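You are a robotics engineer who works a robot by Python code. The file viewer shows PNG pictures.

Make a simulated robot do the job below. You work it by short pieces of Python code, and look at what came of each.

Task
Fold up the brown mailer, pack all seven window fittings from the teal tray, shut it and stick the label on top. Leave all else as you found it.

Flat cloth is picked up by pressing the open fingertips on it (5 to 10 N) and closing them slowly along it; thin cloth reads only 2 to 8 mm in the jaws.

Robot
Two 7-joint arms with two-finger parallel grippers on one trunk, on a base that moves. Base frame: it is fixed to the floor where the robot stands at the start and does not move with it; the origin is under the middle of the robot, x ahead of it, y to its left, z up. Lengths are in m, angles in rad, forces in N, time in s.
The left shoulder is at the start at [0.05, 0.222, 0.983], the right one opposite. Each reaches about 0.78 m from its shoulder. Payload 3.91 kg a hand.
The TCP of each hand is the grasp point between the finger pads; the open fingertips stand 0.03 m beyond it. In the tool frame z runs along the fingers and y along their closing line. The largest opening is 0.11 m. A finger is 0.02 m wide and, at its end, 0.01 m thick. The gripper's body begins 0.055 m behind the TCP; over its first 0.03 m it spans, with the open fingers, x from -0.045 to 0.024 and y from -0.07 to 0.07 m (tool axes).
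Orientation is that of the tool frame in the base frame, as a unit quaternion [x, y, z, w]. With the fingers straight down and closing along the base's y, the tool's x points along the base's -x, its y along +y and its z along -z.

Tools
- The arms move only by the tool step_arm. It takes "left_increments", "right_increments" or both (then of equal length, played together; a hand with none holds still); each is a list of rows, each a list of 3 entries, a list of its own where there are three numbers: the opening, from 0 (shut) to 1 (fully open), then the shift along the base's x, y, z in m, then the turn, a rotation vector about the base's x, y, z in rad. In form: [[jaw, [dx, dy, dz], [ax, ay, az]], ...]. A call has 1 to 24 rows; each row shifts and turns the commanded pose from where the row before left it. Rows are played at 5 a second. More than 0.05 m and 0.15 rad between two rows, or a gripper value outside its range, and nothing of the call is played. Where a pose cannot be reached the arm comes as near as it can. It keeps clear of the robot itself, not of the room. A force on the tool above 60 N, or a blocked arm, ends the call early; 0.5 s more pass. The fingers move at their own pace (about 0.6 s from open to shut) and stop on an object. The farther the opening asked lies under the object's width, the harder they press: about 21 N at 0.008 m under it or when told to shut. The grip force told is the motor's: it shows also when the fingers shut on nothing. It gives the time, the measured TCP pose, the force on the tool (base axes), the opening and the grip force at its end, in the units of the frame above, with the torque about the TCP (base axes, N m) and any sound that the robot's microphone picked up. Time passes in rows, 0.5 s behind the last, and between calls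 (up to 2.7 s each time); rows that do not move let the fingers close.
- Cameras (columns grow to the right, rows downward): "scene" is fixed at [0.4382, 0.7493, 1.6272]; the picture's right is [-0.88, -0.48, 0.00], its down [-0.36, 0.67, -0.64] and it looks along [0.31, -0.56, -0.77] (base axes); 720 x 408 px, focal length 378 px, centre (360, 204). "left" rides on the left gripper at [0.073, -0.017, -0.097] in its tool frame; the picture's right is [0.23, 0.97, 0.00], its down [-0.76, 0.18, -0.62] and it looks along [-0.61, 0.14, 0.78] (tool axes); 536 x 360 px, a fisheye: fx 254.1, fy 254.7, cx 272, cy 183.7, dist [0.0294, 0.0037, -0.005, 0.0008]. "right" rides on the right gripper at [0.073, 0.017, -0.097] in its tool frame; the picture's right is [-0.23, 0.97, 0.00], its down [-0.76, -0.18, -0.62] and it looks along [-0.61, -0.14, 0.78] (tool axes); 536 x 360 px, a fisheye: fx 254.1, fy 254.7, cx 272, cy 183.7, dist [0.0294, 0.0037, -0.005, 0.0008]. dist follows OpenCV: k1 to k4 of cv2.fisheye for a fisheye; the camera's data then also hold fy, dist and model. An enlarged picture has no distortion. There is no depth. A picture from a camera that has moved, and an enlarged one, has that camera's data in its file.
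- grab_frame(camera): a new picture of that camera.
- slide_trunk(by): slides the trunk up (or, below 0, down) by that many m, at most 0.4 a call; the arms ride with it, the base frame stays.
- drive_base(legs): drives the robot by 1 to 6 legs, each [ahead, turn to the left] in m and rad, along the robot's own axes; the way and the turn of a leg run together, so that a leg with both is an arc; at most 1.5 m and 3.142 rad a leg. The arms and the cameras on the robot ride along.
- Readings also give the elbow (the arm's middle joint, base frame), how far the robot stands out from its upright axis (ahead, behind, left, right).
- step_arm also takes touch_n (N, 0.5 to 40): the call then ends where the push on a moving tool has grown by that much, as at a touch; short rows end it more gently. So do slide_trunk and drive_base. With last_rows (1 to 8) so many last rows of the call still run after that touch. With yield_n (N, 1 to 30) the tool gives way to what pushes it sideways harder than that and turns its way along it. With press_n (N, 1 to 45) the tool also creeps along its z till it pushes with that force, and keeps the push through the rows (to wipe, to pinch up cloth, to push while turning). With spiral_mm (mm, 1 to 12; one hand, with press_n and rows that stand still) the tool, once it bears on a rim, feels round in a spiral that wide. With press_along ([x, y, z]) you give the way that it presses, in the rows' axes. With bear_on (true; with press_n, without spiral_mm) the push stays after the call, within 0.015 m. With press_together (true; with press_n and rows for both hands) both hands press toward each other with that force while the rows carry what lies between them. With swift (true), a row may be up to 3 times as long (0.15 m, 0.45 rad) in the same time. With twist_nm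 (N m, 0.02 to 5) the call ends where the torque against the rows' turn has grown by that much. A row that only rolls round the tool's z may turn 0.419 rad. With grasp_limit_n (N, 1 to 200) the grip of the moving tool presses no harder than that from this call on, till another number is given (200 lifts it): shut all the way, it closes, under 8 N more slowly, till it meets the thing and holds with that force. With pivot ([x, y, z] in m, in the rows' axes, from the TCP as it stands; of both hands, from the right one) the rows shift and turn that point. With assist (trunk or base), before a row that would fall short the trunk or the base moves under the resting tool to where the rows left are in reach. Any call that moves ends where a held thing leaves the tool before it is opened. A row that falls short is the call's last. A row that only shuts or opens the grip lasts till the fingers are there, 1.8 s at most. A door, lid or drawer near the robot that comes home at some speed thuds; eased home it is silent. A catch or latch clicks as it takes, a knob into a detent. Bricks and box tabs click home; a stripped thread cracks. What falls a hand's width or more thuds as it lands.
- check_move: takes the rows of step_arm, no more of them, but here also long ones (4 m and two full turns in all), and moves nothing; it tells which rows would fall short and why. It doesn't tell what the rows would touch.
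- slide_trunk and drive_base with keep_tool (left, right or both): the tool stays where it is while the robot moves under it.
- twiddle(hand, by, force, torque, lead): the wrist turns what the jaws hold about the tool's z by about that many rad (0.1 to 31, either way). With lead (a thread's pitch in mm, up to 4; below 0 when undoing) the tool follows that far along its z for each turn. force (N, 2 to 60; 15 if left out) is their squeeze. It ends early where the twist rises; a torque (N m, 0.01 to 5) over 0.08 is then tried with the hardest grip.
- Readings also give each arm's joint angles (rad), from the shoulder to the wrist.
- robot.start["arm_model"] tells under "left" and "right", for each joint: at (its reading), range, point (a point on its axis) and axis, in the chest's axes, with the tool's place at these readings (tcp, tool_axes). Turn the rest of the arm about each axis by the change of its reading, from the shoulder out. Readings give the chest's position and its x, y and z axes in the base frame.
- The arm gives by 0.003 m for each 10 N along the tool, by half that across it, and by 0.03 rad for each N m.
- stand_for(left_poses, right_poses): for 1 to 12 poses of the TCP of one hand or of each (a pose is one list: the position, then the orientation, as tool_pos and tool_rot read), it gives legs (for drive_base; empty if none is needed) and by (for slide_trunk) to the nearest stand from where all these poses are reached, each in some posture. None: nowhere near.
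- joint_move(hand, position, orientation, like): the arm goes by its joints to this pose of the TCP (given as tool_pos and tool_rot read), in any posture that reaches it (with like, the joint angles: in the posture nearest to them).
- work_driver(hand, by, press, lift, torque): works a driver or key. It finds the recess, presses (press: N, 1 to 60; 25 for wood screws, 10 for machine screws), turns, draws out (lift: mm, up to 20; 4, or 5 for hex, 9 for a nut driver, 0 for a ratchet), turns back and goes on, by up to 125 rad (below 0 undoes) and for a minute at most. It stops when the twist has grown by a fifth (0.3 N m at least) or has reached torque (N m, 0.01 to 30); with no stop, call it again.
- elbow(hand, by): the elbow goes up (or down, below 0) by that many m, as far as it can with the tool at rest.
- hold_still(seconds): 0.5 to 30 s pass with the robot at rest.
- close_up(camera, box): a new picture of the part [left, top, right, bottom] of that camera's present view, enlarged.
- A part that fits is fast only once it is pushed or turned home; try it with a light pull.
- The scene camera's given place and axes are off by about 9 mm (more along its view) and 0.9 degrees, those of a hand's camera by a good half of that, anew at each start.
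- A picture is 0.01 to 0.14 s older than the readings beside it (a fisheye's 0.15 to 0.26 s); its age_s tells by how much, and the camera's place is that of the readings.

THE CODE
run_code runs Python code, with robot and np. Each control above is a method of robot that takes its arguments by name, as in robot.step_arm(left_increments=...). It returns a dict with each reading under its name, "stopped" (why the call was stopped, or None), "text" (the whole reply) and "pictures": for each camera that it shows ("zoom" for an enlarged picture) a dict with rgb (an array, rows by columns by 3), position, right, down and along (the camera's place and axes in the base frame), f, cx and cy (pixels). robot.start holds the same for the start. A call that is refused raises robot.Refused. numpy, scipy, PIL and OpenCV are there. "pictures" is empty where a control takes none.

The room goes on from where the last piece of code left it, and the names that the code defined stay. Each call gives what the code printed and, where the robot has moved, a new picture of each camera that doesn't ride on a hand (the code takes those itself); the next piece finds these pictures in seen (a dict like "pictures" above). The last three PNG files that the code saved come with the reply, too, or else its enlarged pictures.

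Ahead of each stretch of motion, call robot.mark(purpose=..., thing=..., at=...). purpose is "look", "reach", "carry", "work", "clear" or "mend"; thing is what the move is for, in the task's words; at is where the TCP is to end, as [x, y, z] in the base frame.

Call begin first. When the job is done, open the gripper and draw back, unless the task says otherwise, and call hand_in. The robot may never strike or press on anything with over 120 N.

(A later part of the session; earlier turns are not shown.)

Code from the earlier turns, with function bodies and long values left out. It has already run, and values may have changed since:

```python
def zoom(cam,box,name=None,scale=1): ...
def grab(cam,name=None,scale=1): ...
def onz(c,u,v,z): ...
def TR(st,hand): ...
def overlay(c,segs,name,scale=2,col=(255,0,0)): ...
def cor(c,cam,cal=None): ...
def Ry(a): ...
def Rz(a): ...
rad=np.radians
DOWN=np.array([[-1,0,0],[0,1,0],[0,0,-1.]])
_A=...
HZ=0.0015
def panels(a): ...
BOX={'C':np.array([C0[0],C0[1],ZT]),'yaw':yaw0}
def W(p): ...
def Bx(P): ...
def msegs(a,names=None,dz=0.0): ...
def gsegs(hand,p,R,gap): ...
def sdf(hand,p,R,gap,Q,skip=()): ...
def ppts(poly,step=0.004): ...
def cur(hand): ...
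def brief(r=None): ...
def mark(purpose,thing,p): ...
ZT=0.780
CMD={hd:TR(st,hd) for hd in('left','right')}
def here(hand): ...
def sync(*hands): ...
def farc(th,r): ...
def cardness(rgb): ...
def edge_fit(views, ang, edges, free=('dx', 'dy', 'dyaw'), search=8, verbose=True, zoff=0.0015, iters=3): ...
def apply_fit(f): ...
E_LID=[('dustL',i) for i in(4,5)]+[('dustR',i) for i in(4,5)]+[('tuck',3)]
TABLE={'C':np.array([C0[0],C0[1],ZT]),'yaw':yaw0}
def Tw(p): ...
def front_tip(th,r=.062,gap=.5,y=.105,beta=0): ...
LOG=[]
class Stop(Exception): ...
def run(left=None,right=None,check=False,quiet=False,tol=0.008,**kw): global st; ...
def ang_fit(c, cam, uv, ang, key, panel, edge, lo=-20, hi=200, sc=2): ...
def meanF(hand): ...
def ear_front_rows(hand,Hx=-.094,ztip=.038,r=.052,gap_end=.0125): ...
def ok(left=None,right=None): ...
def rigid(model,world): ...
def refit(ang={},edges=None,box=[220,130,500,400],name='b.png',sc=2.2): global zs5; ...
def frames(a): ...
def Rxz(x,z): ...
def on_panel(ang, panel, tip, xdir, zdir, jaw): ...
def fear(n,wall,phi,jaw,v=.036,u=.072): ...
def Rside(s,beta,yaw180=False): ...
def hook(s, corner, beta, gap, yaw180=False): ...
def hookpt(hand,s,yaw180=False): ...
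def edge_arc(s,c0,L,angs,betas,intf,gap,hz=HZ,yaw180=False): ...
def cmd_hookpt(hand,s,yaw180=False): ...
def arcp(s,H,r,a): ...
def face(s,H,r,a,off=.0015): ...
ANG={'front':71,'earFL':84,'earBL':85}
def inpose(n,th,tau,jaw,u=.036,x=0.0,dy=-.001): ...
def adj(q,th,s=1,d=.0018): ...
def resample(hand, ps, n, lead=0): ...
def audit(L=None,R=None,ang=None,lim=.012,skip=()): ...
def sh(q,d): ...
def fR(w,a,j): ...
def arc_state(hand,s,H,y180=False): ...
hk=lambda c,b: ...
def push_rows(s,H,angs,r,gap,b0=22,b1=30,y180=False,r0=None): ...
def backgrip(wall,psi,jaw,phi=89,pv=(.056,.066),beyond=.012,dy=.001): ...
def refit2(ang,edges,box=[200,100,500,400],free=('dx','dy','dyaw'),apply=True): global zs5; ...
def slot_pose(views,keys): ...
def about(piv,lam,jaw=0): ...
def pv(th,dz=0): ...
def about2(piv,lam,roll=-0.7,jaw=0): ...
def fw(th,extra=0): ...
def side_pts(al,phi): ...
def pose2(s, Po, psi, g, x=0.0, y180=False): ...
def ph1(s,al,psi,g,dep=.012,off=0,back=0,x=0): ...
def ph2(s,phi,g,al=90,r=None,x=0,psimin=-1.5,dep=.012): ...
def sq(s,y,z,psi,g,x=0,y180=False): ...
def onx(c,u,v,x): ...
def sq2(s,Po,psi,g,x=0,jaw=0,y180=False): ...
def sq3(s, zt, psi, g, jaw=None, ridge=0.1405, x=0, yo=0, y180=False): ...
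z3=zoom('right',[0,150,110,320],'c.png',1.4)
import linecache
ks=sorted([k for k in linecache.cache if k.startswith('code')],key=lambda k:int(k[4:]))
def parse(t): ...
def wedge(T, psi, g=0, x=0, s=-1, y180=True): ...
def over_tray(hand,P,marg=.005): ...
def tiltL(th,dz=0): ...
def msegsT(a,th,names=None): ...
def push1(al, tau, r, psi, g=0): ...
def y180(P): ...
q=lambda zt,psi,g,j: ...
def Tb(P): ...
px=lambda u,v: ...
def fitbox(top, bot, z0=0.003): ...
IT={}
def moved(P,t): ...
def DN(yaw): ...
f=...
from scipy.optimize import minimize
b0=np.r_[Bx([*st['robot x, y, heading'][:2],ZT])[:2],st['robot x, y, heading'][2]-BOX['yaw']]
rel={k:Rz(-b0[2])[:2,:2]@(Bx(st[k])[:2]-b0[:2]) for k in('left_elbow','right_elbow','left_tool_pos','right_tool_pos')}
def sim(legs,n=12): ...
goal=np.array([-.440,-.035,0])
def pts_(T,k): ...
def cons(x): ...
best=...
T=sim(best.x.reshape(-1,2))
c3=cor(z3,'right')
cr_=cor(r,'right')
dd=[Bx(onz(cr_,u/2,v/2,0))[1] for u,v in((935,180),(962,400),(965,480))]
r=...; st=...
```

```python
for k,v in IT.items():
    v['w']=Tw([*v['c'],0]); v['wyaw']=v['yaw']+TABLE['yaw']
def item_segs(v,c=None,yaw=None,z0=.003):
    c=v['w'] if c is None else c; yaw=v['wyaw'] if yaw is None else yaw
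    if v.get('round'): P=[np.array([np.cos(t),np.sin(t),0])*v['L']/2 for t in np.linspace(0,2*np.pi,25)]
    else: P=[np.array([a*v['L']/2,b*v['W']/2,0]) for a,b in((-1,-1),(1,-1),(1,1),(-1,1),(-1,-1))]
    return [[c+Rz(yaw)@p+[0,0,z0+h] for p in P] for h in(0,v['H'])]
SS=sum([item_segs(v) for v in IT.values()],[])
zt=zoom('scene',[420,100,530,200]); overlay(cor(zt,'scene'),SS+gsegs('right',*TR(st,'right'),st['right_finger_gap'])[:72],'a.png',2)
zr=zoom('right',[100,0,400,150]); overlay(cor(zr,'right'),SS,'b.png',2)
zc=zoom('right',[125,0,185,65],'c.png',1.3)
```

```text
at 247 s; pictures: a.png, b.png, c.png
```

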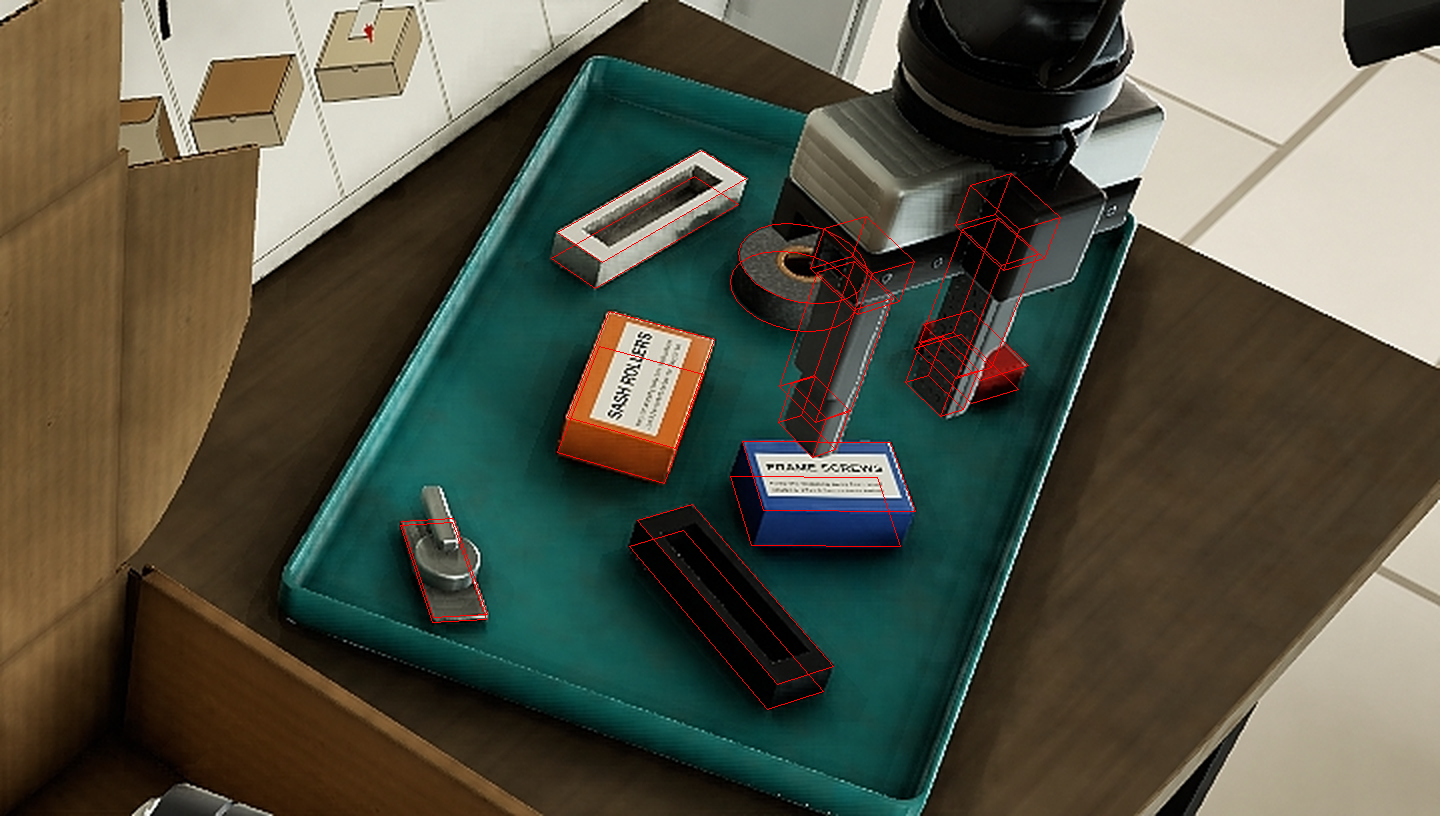

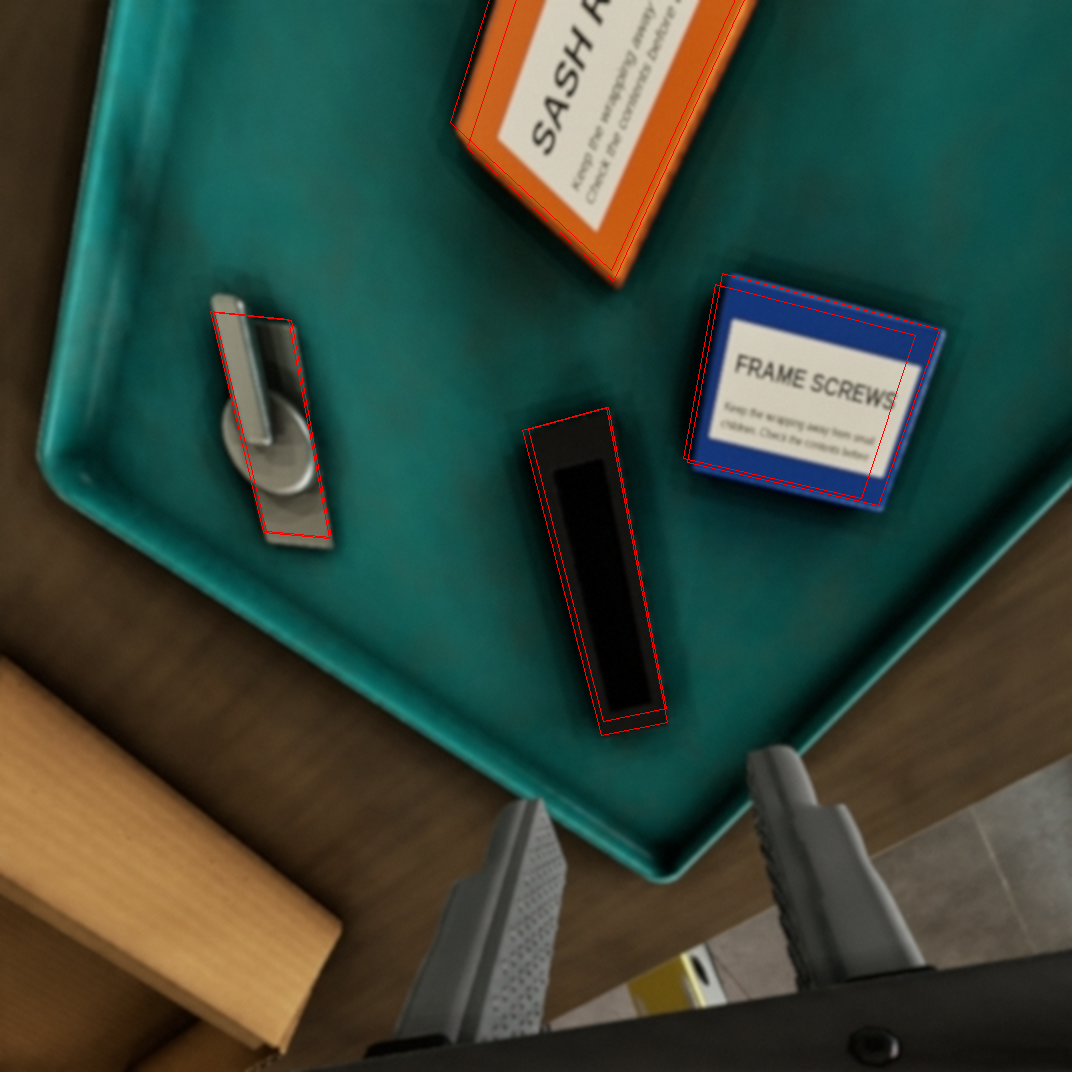

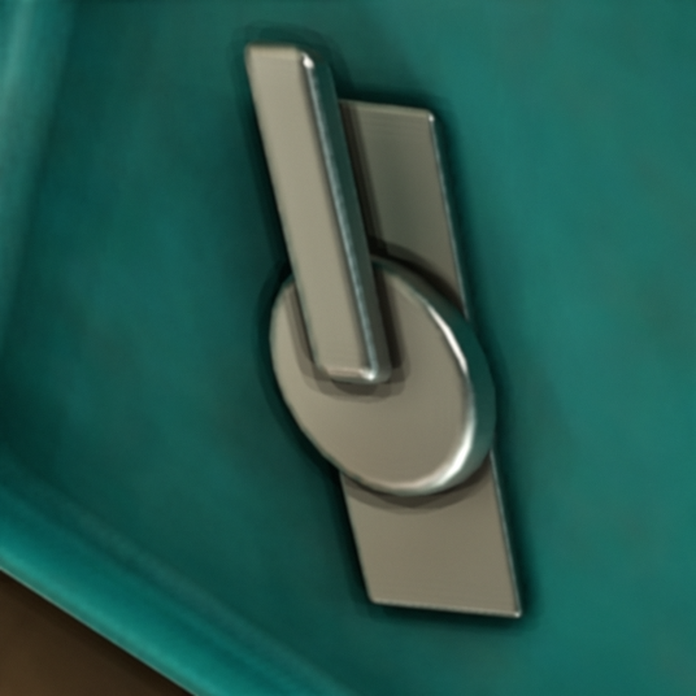

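```python
IT['catch'].update(L=.062,W=.0255,H=.019)
for k,v in IT.items(): v['p']=Bx(v['w'])[:2]; v['a']=np.degrees(v['wyaw']-BOX['yaw']); v['in']=False
IT['catch']['p']=IT['catch']['p']+[-.0008,0]; IT['blue']['p']=IT['blue']['p']+[-.001,-.0007]
PLAN=[('black',-180,0,(-.018,.046),-180),('orange',-180,0,(-.028,-.081),-180),('blue',-180,0,(-.032,-.013),-180),('white',-180,0,(-.005,.090),0),('tape',-30,12,(.043,-.013),0),('red',0,12,(.058,.046),0),('catch',0,10,(.047,-.081),0)]
def gpose(p,yaw,lean,zt,gap):
    R=Rz(rad(yaw))@Ry(-rad(lean))@DOWN; tip=np.array([p[0],p[1],zt+.010*np.sin(rad(lean))]); return (tip-R@[0,0,.030],R,gap/.11)
def item_pts(v,p=None,a=None,z0=.003):
    p=v['p'] if p is None else p; a=v['a'] if a is None else a
    if v.get('round'): P=np.array([[np.cos(t)*v['L']/2,np.sin(t)*v['L']/2,h] for t in np.linspace(0,2*np.pi,36) for h in(0,v['H']/2,v['H'])])
    else:
        e=[(x,y) for x in np.linspace(-v['L']/2,v['L']/2,21) for y in(-v['W']/2,v['W']/2)]+[(x,y) for y in np.linspace(-v['W']/2,v['W']/2,9) for x in(-v['L']/2,v['L']/2)]
        P=np.array([[x,y,h] for x,y in e for h in(0,v['H']/2,v['H'])])
    return P@Rz(rad(a)).T+[p[0],p[1],z0]
TRAYB=np.array([Bx(Tw([x/1e3,y/1e3,0])) for x,y in((80,-371),(-149,-449),(-33,-828),(197,-750))])
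RIM=np.vstack([np.linspace(TRAYB[i],TRAYB[(i+1)%4],80)+[0,0,.02] for i in range(4)])
CARD=np.array([Bx(Tw([.219+.25*h,y,h])) for y in np.linspace(-.434,-.846,40) for h in np.linspace(0,.32,20)])
def smooth(P0,P1,yaw0,yaw1,lean0,lean1,ztop,jaws,up=.028,dn=.030,via=None,v=.047,w=.14):
    # rounded up-over-down path, rows spaced by speed limits with soft start and end
    from scipy.interpolate import BSpline
    a,b=P0[0],P1[0]; ctrl=[a,a+[0,0,up]]+via+[b+[0,0,dn],b]; ctrl=np.array(ctrl,float); k=2; n=len(ctrl)
    t=np.r_[[0]*k,np.linspace(0,1,n-k+1),[1]*k]; S=BSpline(t,ctrl,k)(np.linspace(0,1,400))
    h=np.r_[0,np.cumsum(np.linalg.norm(np.diff(S[:,:2],axis=0),axis=1))]; s=np.r_[0,np.cumsum(np.linalg.norm(np.diff(S,axis=0),axis=1))]
    fr=np.clip((s-.030)/(s[-1]-.030-.060),0,1)
    Y=yaw0+(yaw1-yaw0)*fr; Ln=lean0+(lean1-lean0)*fr
    vv=np.minimum(v,np.minimum(np.sqrt(.012**2+2*.014*s),np.sqrt(.005**2+2*.010*(s[-1]-s))))
    dt=np.maximum(np.diff(s)/((vv[1:]+vv[:-1])/2),np.hypot(np.diff(rad(Y)),np.diff(rad(Ln)))/w); T=np.r_[0,np.cumsum(dt)]; N=int(np.ceil(T[-1])); out=[]
    for i in range(1,N+1):
        x=np.interp(T[-1]*i/N,T,np.arange(400)); I=lambda A:np.interp(x,np.arange(400),A)
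        out.append((np.array([I(S[:,j]) for j in range(3)]),Rz(rad(I(Y)))@Ry(-rad(I(Ln)))@DOWN,jaws[0] if I(fr)<.3 else jaws[1]))
    return out
def check_rows(rows,held=None,P0=None,skip=None,lim=.006):
    out={}
    for i,P in enumerate(rows):
        obs={k:item_pts(v) for k,v in IT.items() if k not in(held,skip)}; obs['rim']=RIM; obs['card']=CARD
        for n,poly in panels(ANG).items():
            if n!='floor': obs[n]=ppts(poly)
        for n,Q in obs.items():
            if np.linalg.norm(Q-P[0],axis=1).min()>.26: continue
            d=sdf('right',P[0],P[1],P[2]*.11 if not held else IT[held]['W'],Q)[0]-(0 if n in IT or n in('rim','card') else .0015)
            if held:
                H=(item_pts(IT[held])-P0[0])@P0[1]@P[1].T+P[0]; near=Q[np.linalg.norm(Q-H.mean(0),axis=1)<.09]
                if len(near): d=min(d,np.linalg.norm(H[:,None]-near[None],axis=2).min()-(0 if n in IT or n in('rim','card') else .0015))
            if d<lim and d<out.get(n,(9,))[0]: out[n]=(round(float(d),4),i)
    return out
def pick_yaw(k,near):
    if IT[k].get('round'): return near
    return {'black':IT[k]['a']-180,'orange':IT[k]['a']-180,'blue':IT[k]['a']-180,'white':IT[k]['a']-180}.get(k,IT[k]['a'])
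ZTIP=.0048; HC=.138
def plan_pick(P0,yaw0,lean0,k,yn,lean,inbox=True):
    v=IT[k]; y=pick_yaw(k,yn); G=gpose(v['p'],y,lean,ZTIP,v['W']+.020)
    if inbox: via=[np.r_[P0[0][:2]+[-.004,-.010],HC-.01],np.r_[min(P0[0][0],.02)-.004,min(P0[0][1]-.05,-.10),HC+.005],np.r_[min(G[0][0],.03)*.5,-.200,HC],np.r_[G[0][:2]+[0,.012],.085]]
    else: via=[np.r_[G[0][:2],.09]]
    return smooth(P0,G,yaw0,y,lean0,lean,HC,(P0[2],G[2]),up=.035 if inbox else -.005,via=via),G,y
def plan_place(G,y,k,lean,q,yq):
    v=IT[k]; Q=gpose(q,yq,lean,ZTIP+.0004,v['W']-.012); G=(G[0],G[1],Q[2])
    via=[np.r_[G[0][:2]+[0,.010],.095],np.r_[min(G[0][0],.03)*.5,-.205,HC+.005],np.r_[min(Q[0][0],.02),min(Q[0][1]-.05,-.095),HC+.005],np.r_[Q[0][:2]+[0,-.004],HC-.012]]
    return smooth(G,Q,y,yq,lean,lean,HC,(Q[2],Q[2]),via=via,dn=.035),Q
import copy; ITs=copy.deepcopy(IT); CMs=dict(CMD)
P=here('right'); yaw=-202; ln=0; inb=False
for k,yn,lean,q,yq in PLAN:
    r1,G,y=plan_pick(P,yaw,ln,k,yn,lean,inb); c1=check_rows(r1,skip=k)
    r2,Q=plan_place(G,y,k,lean,q,yq); c2=check_rows(r2,held=k,P0=G)
    IT[k]['p']=np.array(q); IT[k]['a']=IT[k]['a']+yq-y
    P=(Q[0],Q[1],(IT[k]['W']+.009)/.11); c3=check_rows([P],skip=k)
    try: 
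        sub=[r1[len(r1)//3],r1[2*len(r1)//3],G,r2[len(r2)//2],Q]
        pre=[] if not inb else [(np.array([-.03,-.2,.14]),DN(t),.3) for t in np.linspace(-202,yaw,4)]
        ok(None,pre+sub); t_='reach ok'
    except Stop as e: t_=str(e)[:200]
    print(k,'yaw',round(y),len(r1),len(r2),c1,c2,c3,t_); yaw=yq; ln=lean; inb=True
IT=ITs
```

```text
black yaw -203 6 14 {} {} {} reach ok
orange yaw -249 16 14 {} {} {} reach ok
blue yaw -136 13 15 {'orange': (0.0045, 0), 'topR': (0.0046, 1), 'inR': (0.0046, 1)} {} {} reach ok
white yaw -97 17 19 {'blue': (0.0044, 0), 'dustR': (0.0051, 7), 'tape': (0.0057, 16)} {} {'black': (0.004, 0)} reach ok
tape yaw -30 19 17 {} {} {'black': (0.0048, 0)} reach ok
red yaw -23 17 19 {'rim': (0.0056, 16)} {} {'white': (0.0055, 0), 'tape': (0.0051, 0)} reach ok
catch yaw -40 13 11 {} {'outR': (0.0045, 10), 'topR': (0.0045, 10), 'inR': (0.0046, 10)} {'outR': (0.0045, 0), 'topR': (0.0045, 0), 'inR': (0.0046, 0)} reach ok
at 247 s; pictures: scene
```

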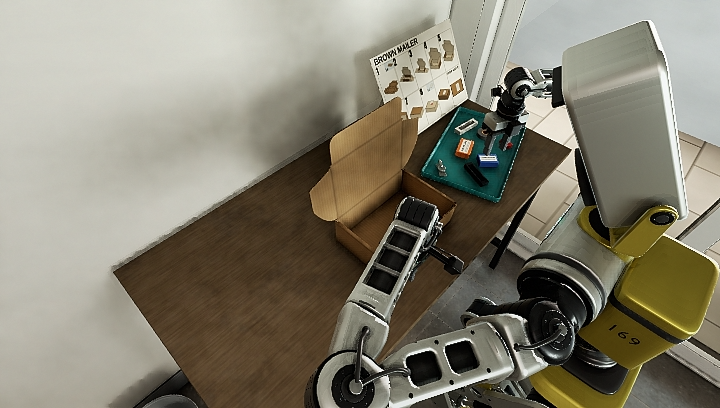

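```python
PLAN[6]=('catch',0,5,(.046,-.079),0)
NAMES=dict(black='black flush pull',white='white flush pull',orange='box of sash rollers',blue='box of frame screws',tape='roll of tape',red='red block',catch='sash catch')
RS=dict(yaw=-202,ln=0,inb=False)
def do_pick(i,extra=.020):
    k,yn,lean,q,yq=PLAN[i]; v=IT[k]
    r1,G,y=plan_pick(here('right'),RS['yaw'],RS['ln'],k,yn,lean,RS['inb'])
    g=(v['W']+extra)/.11; r1=[(P[0],P[1],g if P[2]==G[2] else P[2]) for P in r1]; G=(G[0],G[1],g)
    c=check_rows(r1,skip=k,lim=.0035); ok(None,r1)
    if c: raise Stop(str(c))
    mark('reach',NAMES[k],G[0]); run(right=r1,quiet=True)
    RS.update(yaw=y,ln=lean,G=G); p,R=cur('right'); print(k,'off',np.round((p-G[0])*1000,1),'F',st['right_ft_force'])
    if abs(st['right_ft_force'][2])>6: raise Stop('touching')
    run(right=[(G[0],G[1],(v['W']-.012)/.11)],quiet=True); print(' gap',st['right_finger_gap'],st['right_grasp_force'])
    if abs(st['right_finger_gap']-v['W'])>.004: raise Stop('width')
def do_place(i):
    k,yn,lean,q,yq=PLAN[i]; v=IT[k]; G=RS['G']
    r2,Q=plan_place(G,RS['yaw'],k,lean,q,yq); c=check_rows(r2,held=k,P0=G,lim=.0035); ok(None,r2)
    if c: raise Stop(str(c))
    mark('carry',NAMES[k],Q[0]); run(right=r2,quiet=True); p,R=cur('right'); print(' placed off',np.round((p-Q[0])*1000,1),'gap',st['right_finger_gap'],'F',st['right_ft_force'])
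    if abs(st['right_finger_gap']-v['W'])>.004 or st['right_ft_force'][2]>10: raise Stop('place')
    mark('clear',NAMES[k],Q[0]); run(right=[(Q[0],Q[1],(v['W']+.008)/.11)],quiet=True)
    v['a']+=yq-RS['yaw']; v['p']=np.array(q); v['in']=True; RS.update(yaw=yq,inb=True)
do_pick(0); grab('right','a.png',1.5); do_place(0); grab('right','b.png',1.5)
```

```text
black off [-2.3  0.4 -1.1] F [0.9, -0.7, -0.5]
 gap 0.0255 21.1
 placed off [ 1.3  0.2 -1.2] gap 0.0255 F [-0.3, -0.1, 1.4]
at 253 s; pictures: scene, a.png, b.png
```

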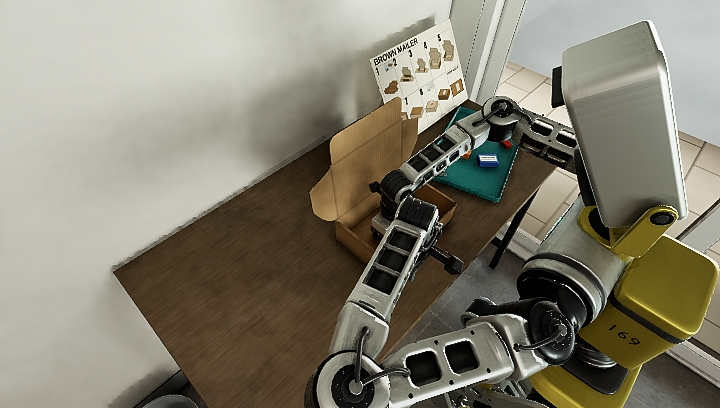

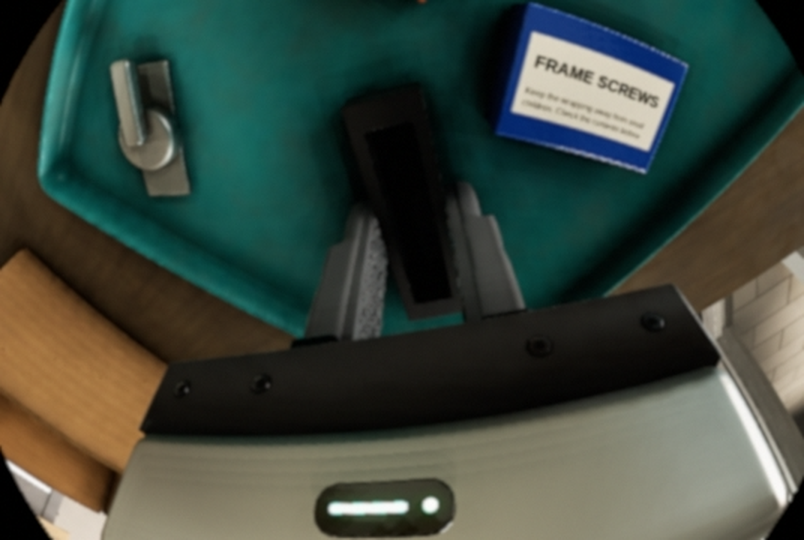

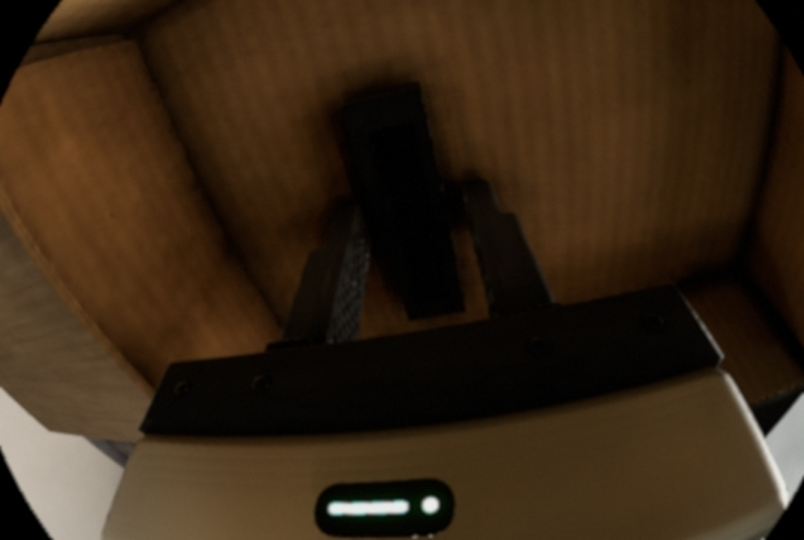

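```python
IT['black']['p']=IT['black']['p']+[.003,0]
do_pick(1); do_place(1); grab('right','a.png',1.5)
do_pick(2); do_place(2); grab('right','b.png',1.5)
```

```text
orange off [-1.   0.1  0.4] F [-0.7, -0.6, 0.4]
 gap 0.0441 21.5
 placed off [-0.2  1.5 -0.8] gap 0.0441 F [-0.3, 0.2, -1.4]
blue off [-0.5  0.8  1.1] F [-0.3, -0.4, 0.0]
 gap 0.0412 21.1
 placed off [ 0.3 -1.   0.4] gap 0.0412 F [0.3, -0.2, -1.1]
at 268 s; pictures: scene, a.png, b.png
```

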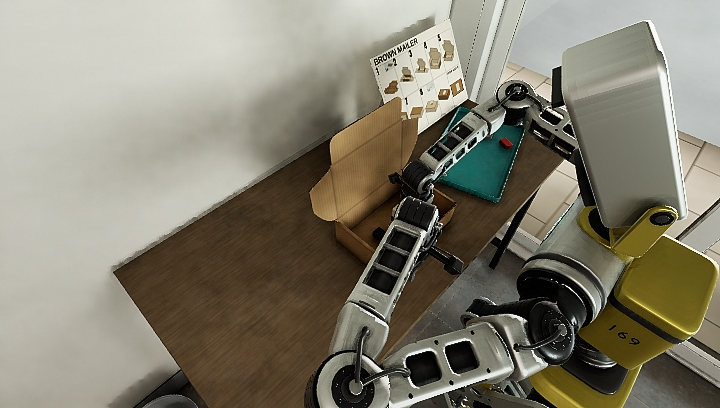

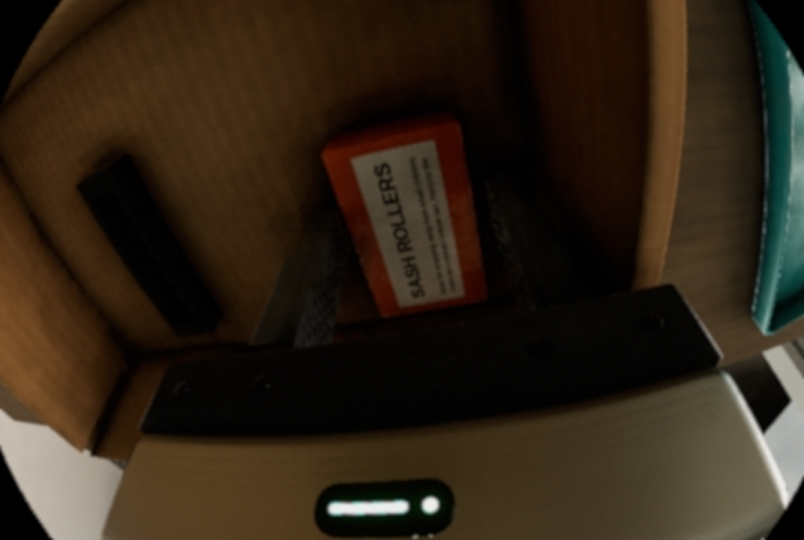

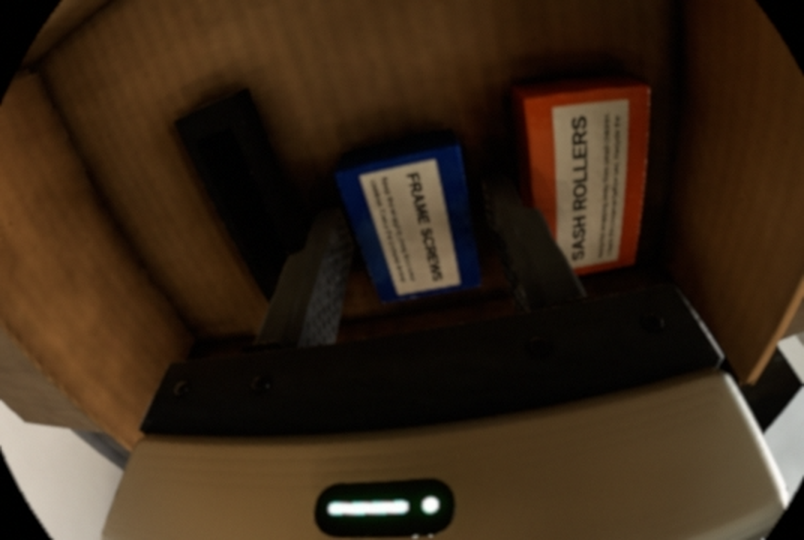

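```python
def plan_pick(P0,yaw0,lean0,k,yn,lean,inbox=True):
    v=IT[k]; y=pick_yaw(k,yn); G=gpose(v['p'],y,lean,ZTIP,v['W']+.020)
    xw=-.030 if yaw0<-120 else min(G[0][0],.03)*.5
    via=[np.r_[P0[0][:2]+[-.004,-.006],HC-.01],np.r_[min(P0[0][0],.02)-.004,min(P0[0][1]-.05,-.10),HC+.005],np.r_[xw,-.215,HC],np.r_[G[0][:2]+[0,.010],.090]]
    return smooth(P0,G,yaw0,y,lean0,lean,HC,(P0[2],G[2]),up=.038,via=via),G,y
IT['blue']['W']=.0412
do_pick(3,.016); grab('right','a.png',1.5); do_place(3); grab('right','b.png',1.5)
zt=zoom('scene',[420,100,530,200]); overlay(cor(zt,'scene'),sum([item_segs(IT[k]) for k in('tape','red')],[]),'c.png',1.6)
```

```text
white off [-1.3  1.1  0.5] F [-1.1, 0.1, 0.1]
 gap 0.0256 21.1
 placed off [ 0.  -0.1 -0.3] gap 0.0256 F [0.2, 1.5, -0.8]
at 277 s; pictures: scene, a.png, b.png, c.png
```

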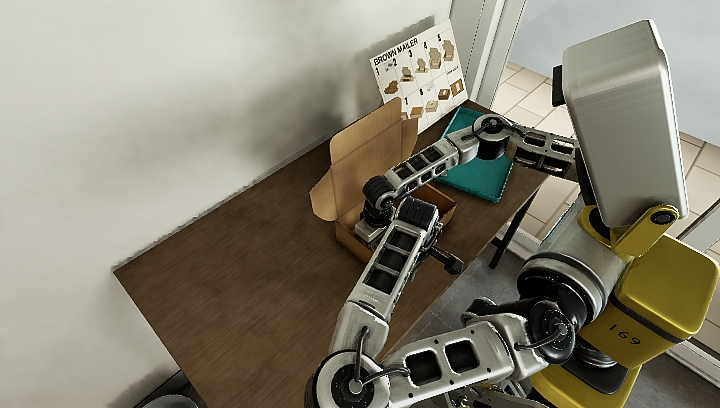

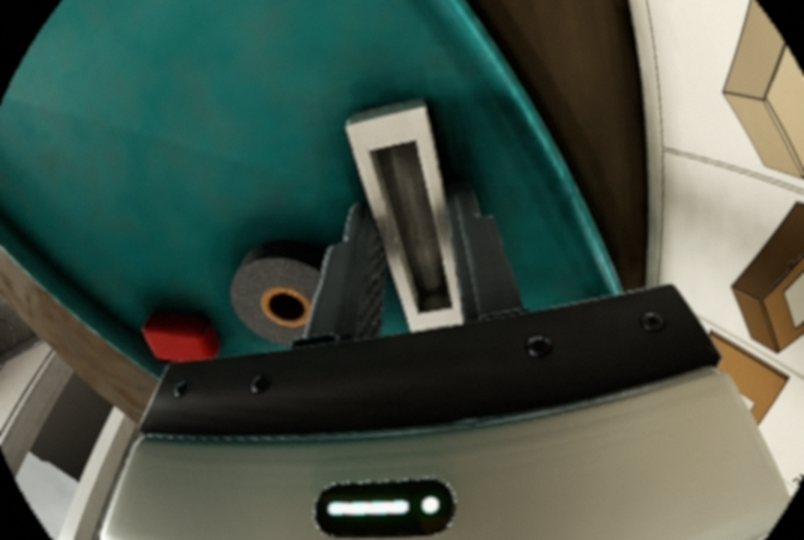

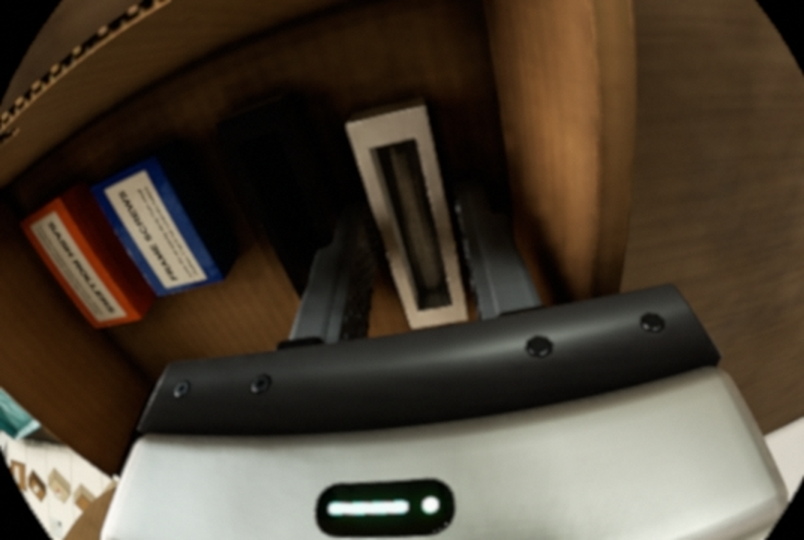

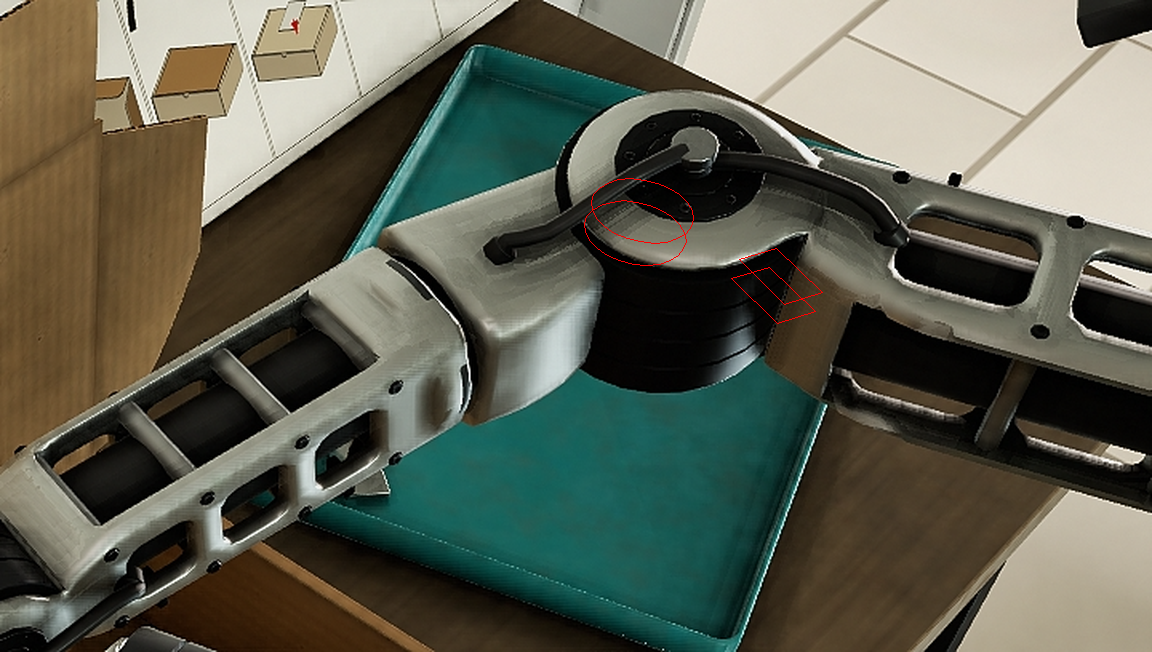

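```python
do_pick(4,.020); grab('right','a.png',1.5); do_place(4); r=grab('right')
overlay(cor(r,'right'),sum([item_segs(v,W([*v['p'],0]),rad(v['a'])+BOX['yaw']) for v in IT.values() if v['in']],[]),'b.png',2)
```

```text
tape off [-0.1 -0.3  0.3] F [0.5, 1.0, 0.1]
 gap 0.0501 20.8
 placed off [1.8 0.4 1. ] gap 0.0501 F [0.1, -0.2, 0.0]
at 287 s; pictures: scene, a.png, b.png
```

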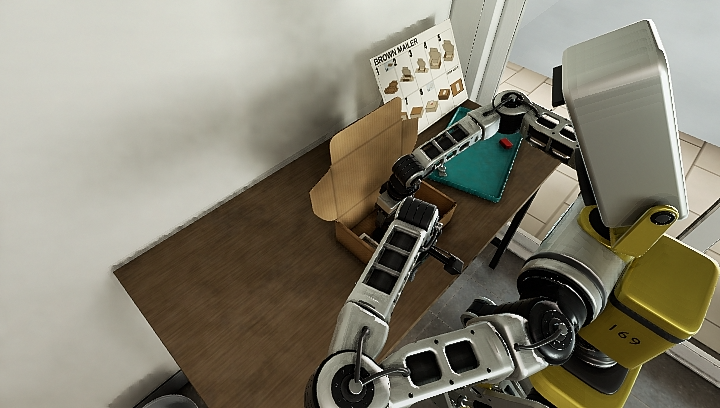

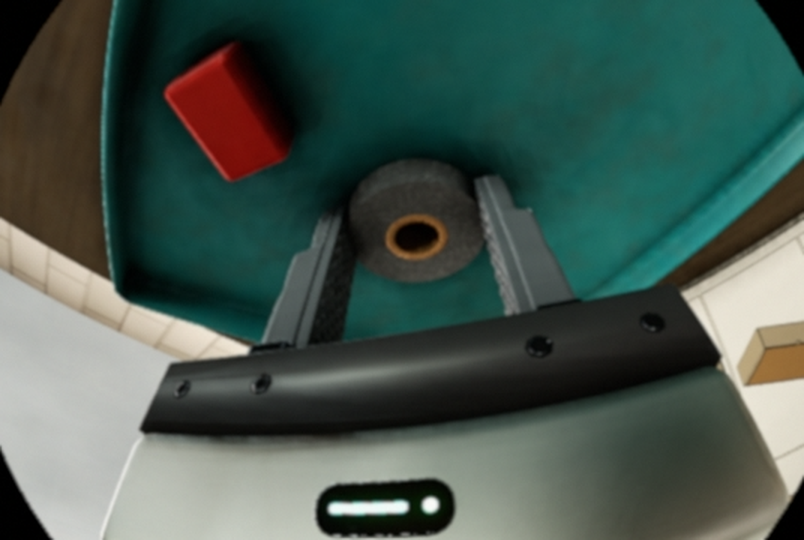

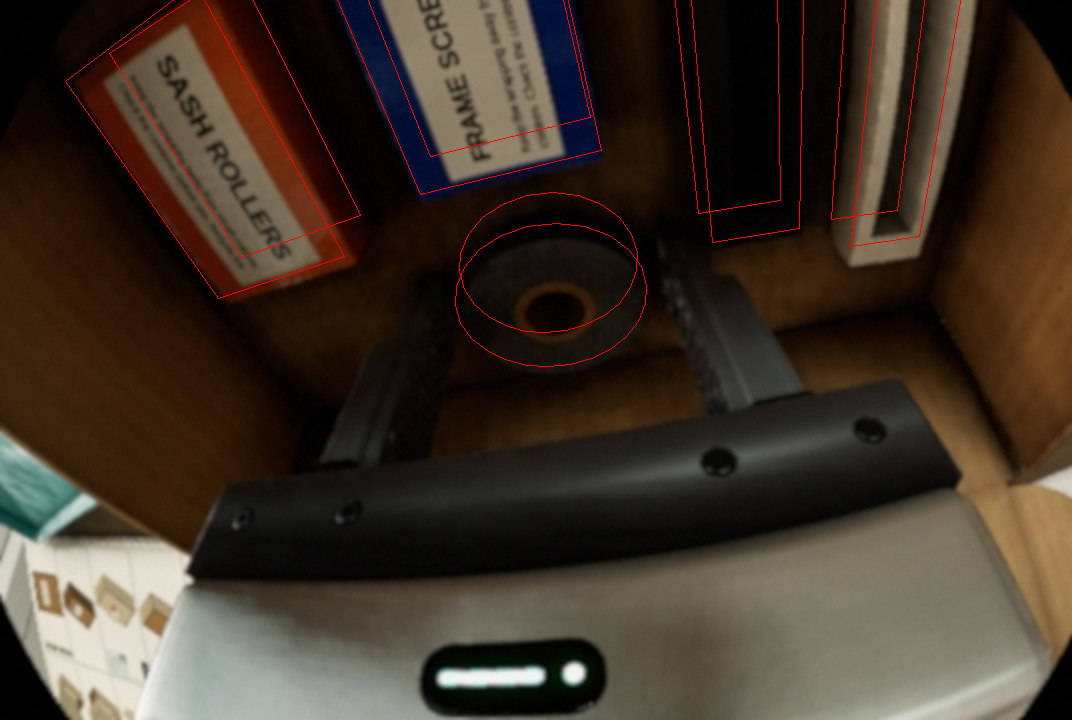

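```python
IT['tape'].update(W=.051,L=.051,p=np.array([.047,-.013])); IT['white']['p']=IT['white']['p']+[.005,0]; IT['orange']['p']=IT['orange']['p']+[.001,.002]
PLAN[5]=('red',0,12,(.060,.045),0)
do_pick(5,.014); grab('right','a.png',1.5); do_place(5)
do_pick(6,.020); grab('right','b.png',1.5); do_place(6); grab('right','c.png',2)
```

```text
red off [-0.1 -0.6 -0.4] F [-0.2, -0.6, -0.2]
 gap 0.0251 20.9
 placed off [ 0.2 -0.1  0.5] gap 0.0251 F [0.1, -0.8, -0.2]
catch off [ 0.8  0.7 -0.4] F [-1.0, 0.0, 0.4]
 gap 0.0245 20.8
 placed off [-0.1 -0.7 -0.8] gap 0.0245 F [0.0, 0.3, -0.5]
at 303 s; pictures: scene, a.png, b.png, c.png
```

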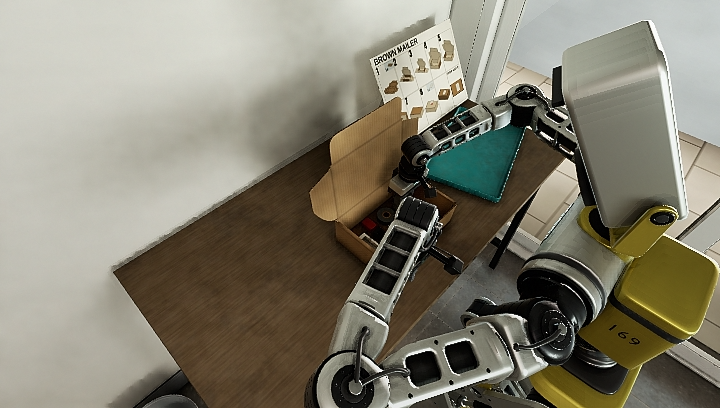

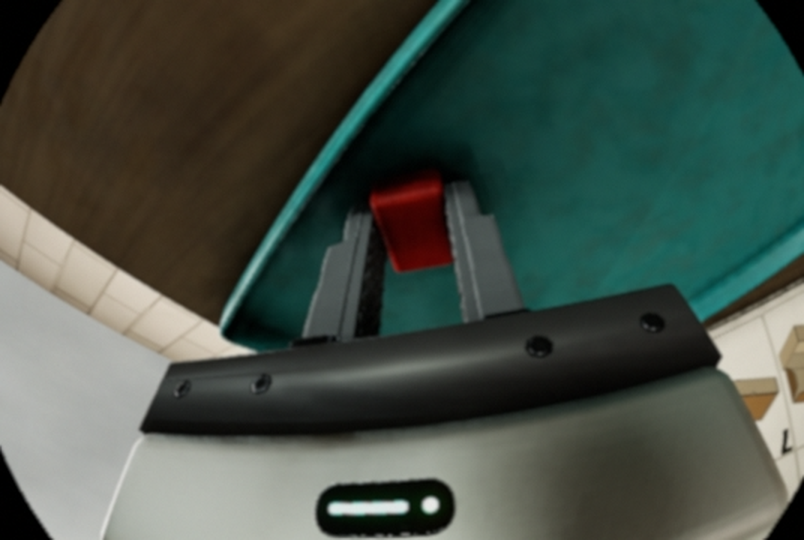

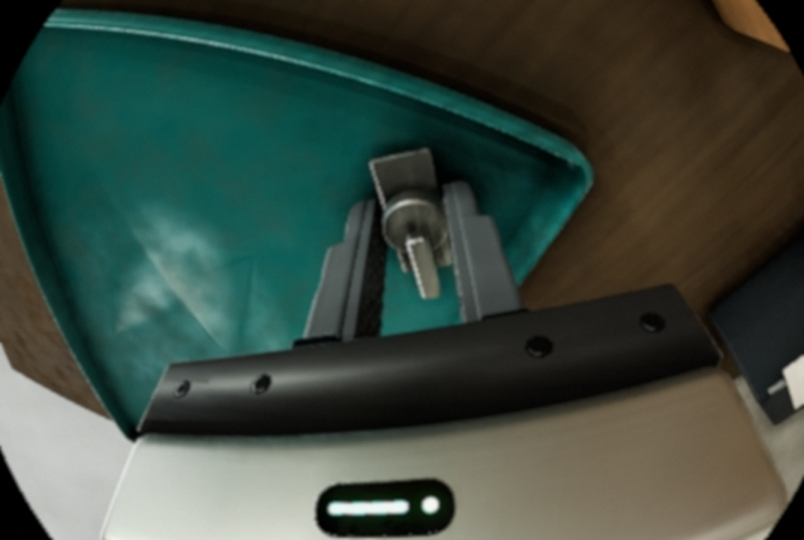

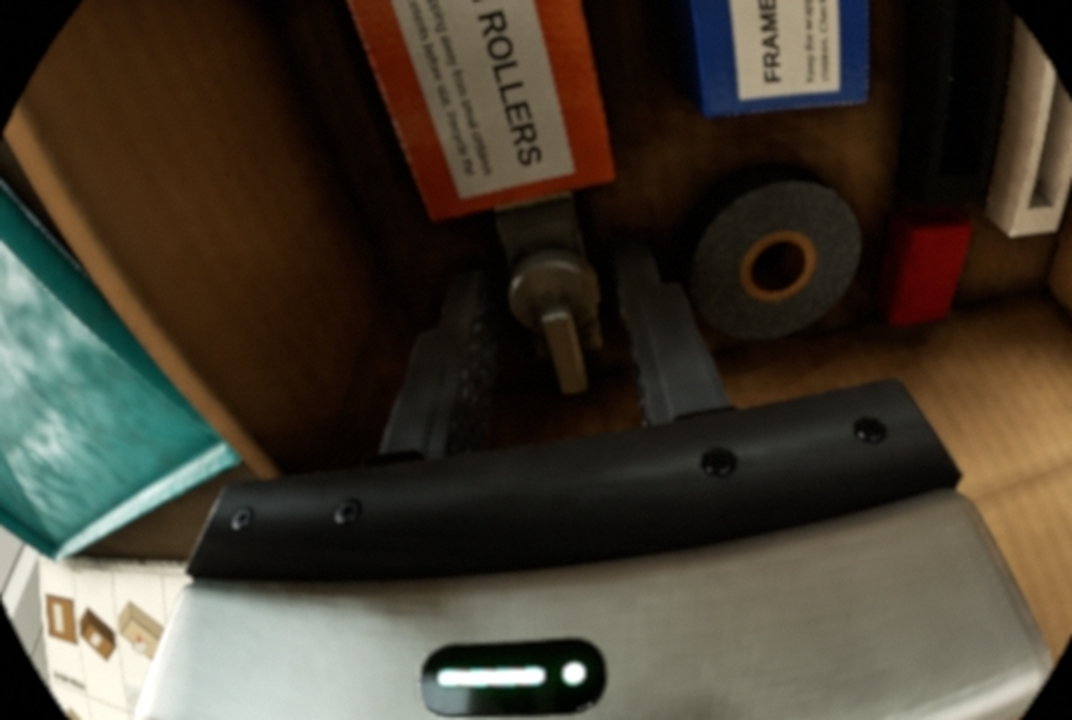

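```python
zs5=zoom('scene',[300,90,520,310])
f=edge_fit([(zs5,'scene')],ANG,E_LID+[('lid',3),('outL',1)],free=('dx','dy','dyaw','lid'),search=6)
overlay(cor(zs5,'scene'),msegs(ANG),'a.png',2)
def dustp(n,th,lid,jaw,s=.112,d=.030,dr=45,back=0,up=0,out=0,ang=None):
    sg=1 if n=='L' else -1; z=-np.array([np.cos(rad(dr)),sg*np.sin(rad(dr)),0]); x=np.array([np.sin(rad(dr)),-sg*np.cos(rad(dr)),0])
    tip=np.array([.169+s+up,sg*(.128+d),HZ-out])-back*z
    return on_panel(dict(ang or ANG,lid=lid,**{'dust'+n:th}),'dust'+n,tip,x,z,jaw)
for n in'LR':
    for th,lid in((0,-4),(98,-4),(98,50)):
        P=dustp(n,th,lid,0); print(n,th,lid,np.round(P[0]*1000),'z',np.round(P[1][:,2],2),'x',np.round(P[1][:,0],2),'wrist',np.round((P[0]-.19*P[1][:,2])*1000))
print(st['right_joint angles'],st['left_joint angles'],_A['right'][3],_A['left'][3])
```

```text
{'dx': 2.79, 'dy': -1.13, 'dyaw': -0.11, 'lid': 0.83} n 75 med|r| 0.36
L 0 -4 [109. 179. 212.] z [-0.08 -0.71 -0.7 ] x [ 0.08 -0.71  0.7 ] wrist [125. 314. 345.]
L 98 -4 [ 59. 121. 218.] z [ 0.62  0.1  -0.78] x [0.78 0.1  0.62] wrist [-58. 102. 366.]
L 98 50 [-38. 121. 132.] z [0.99 0.1  0.04] x [-0.05  0.1   0.99] wrist [-227.  102.  125.]
R 0 -4 [ 109. -179.  212.] z [-0.08  0.71 -0.7 ] x [0.08 0.71 0.7 ] wrist [ 125. -314.  345.]
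R 98 -4 [  59. -121.  218.] z [ 0.62 -0.1  -0.78] x [ 0.78 -0.1   0.62] wrist [ -58. -102.  366.]
R 98 50 [ -38. -121.  132.] z [ 0.99 -0.1   0.04] x [-0.05 -0.1   0.99] wrist [-227. -102.  125.]
[1.6, 0.326, -1.859, 1.492, -1.6, 1.26, -1.953] [2.039, 1.145, -1.803, 2.44, -1.299, 1.557, -1.871] [[-1.1519  2.9671]
 [-0.4014  2.5656]
 [-2.5656  2.5656]
 [ 0.0349  2.5133]
 [-2.8623  2.8623]
 [-2.0071  2.0071]
 [-3.002   3.002 ]] [[-1.1519  2.9671]
 [-0.4014  2.5656]
 [-2.5656  2.5656]
 [ 0.0349  2.5133]
 [-2.8623  2.8623]
 [-2.0071  2.0071]
 [-3.002   3.002 ]]
at 303 s; pictures: a.png
```

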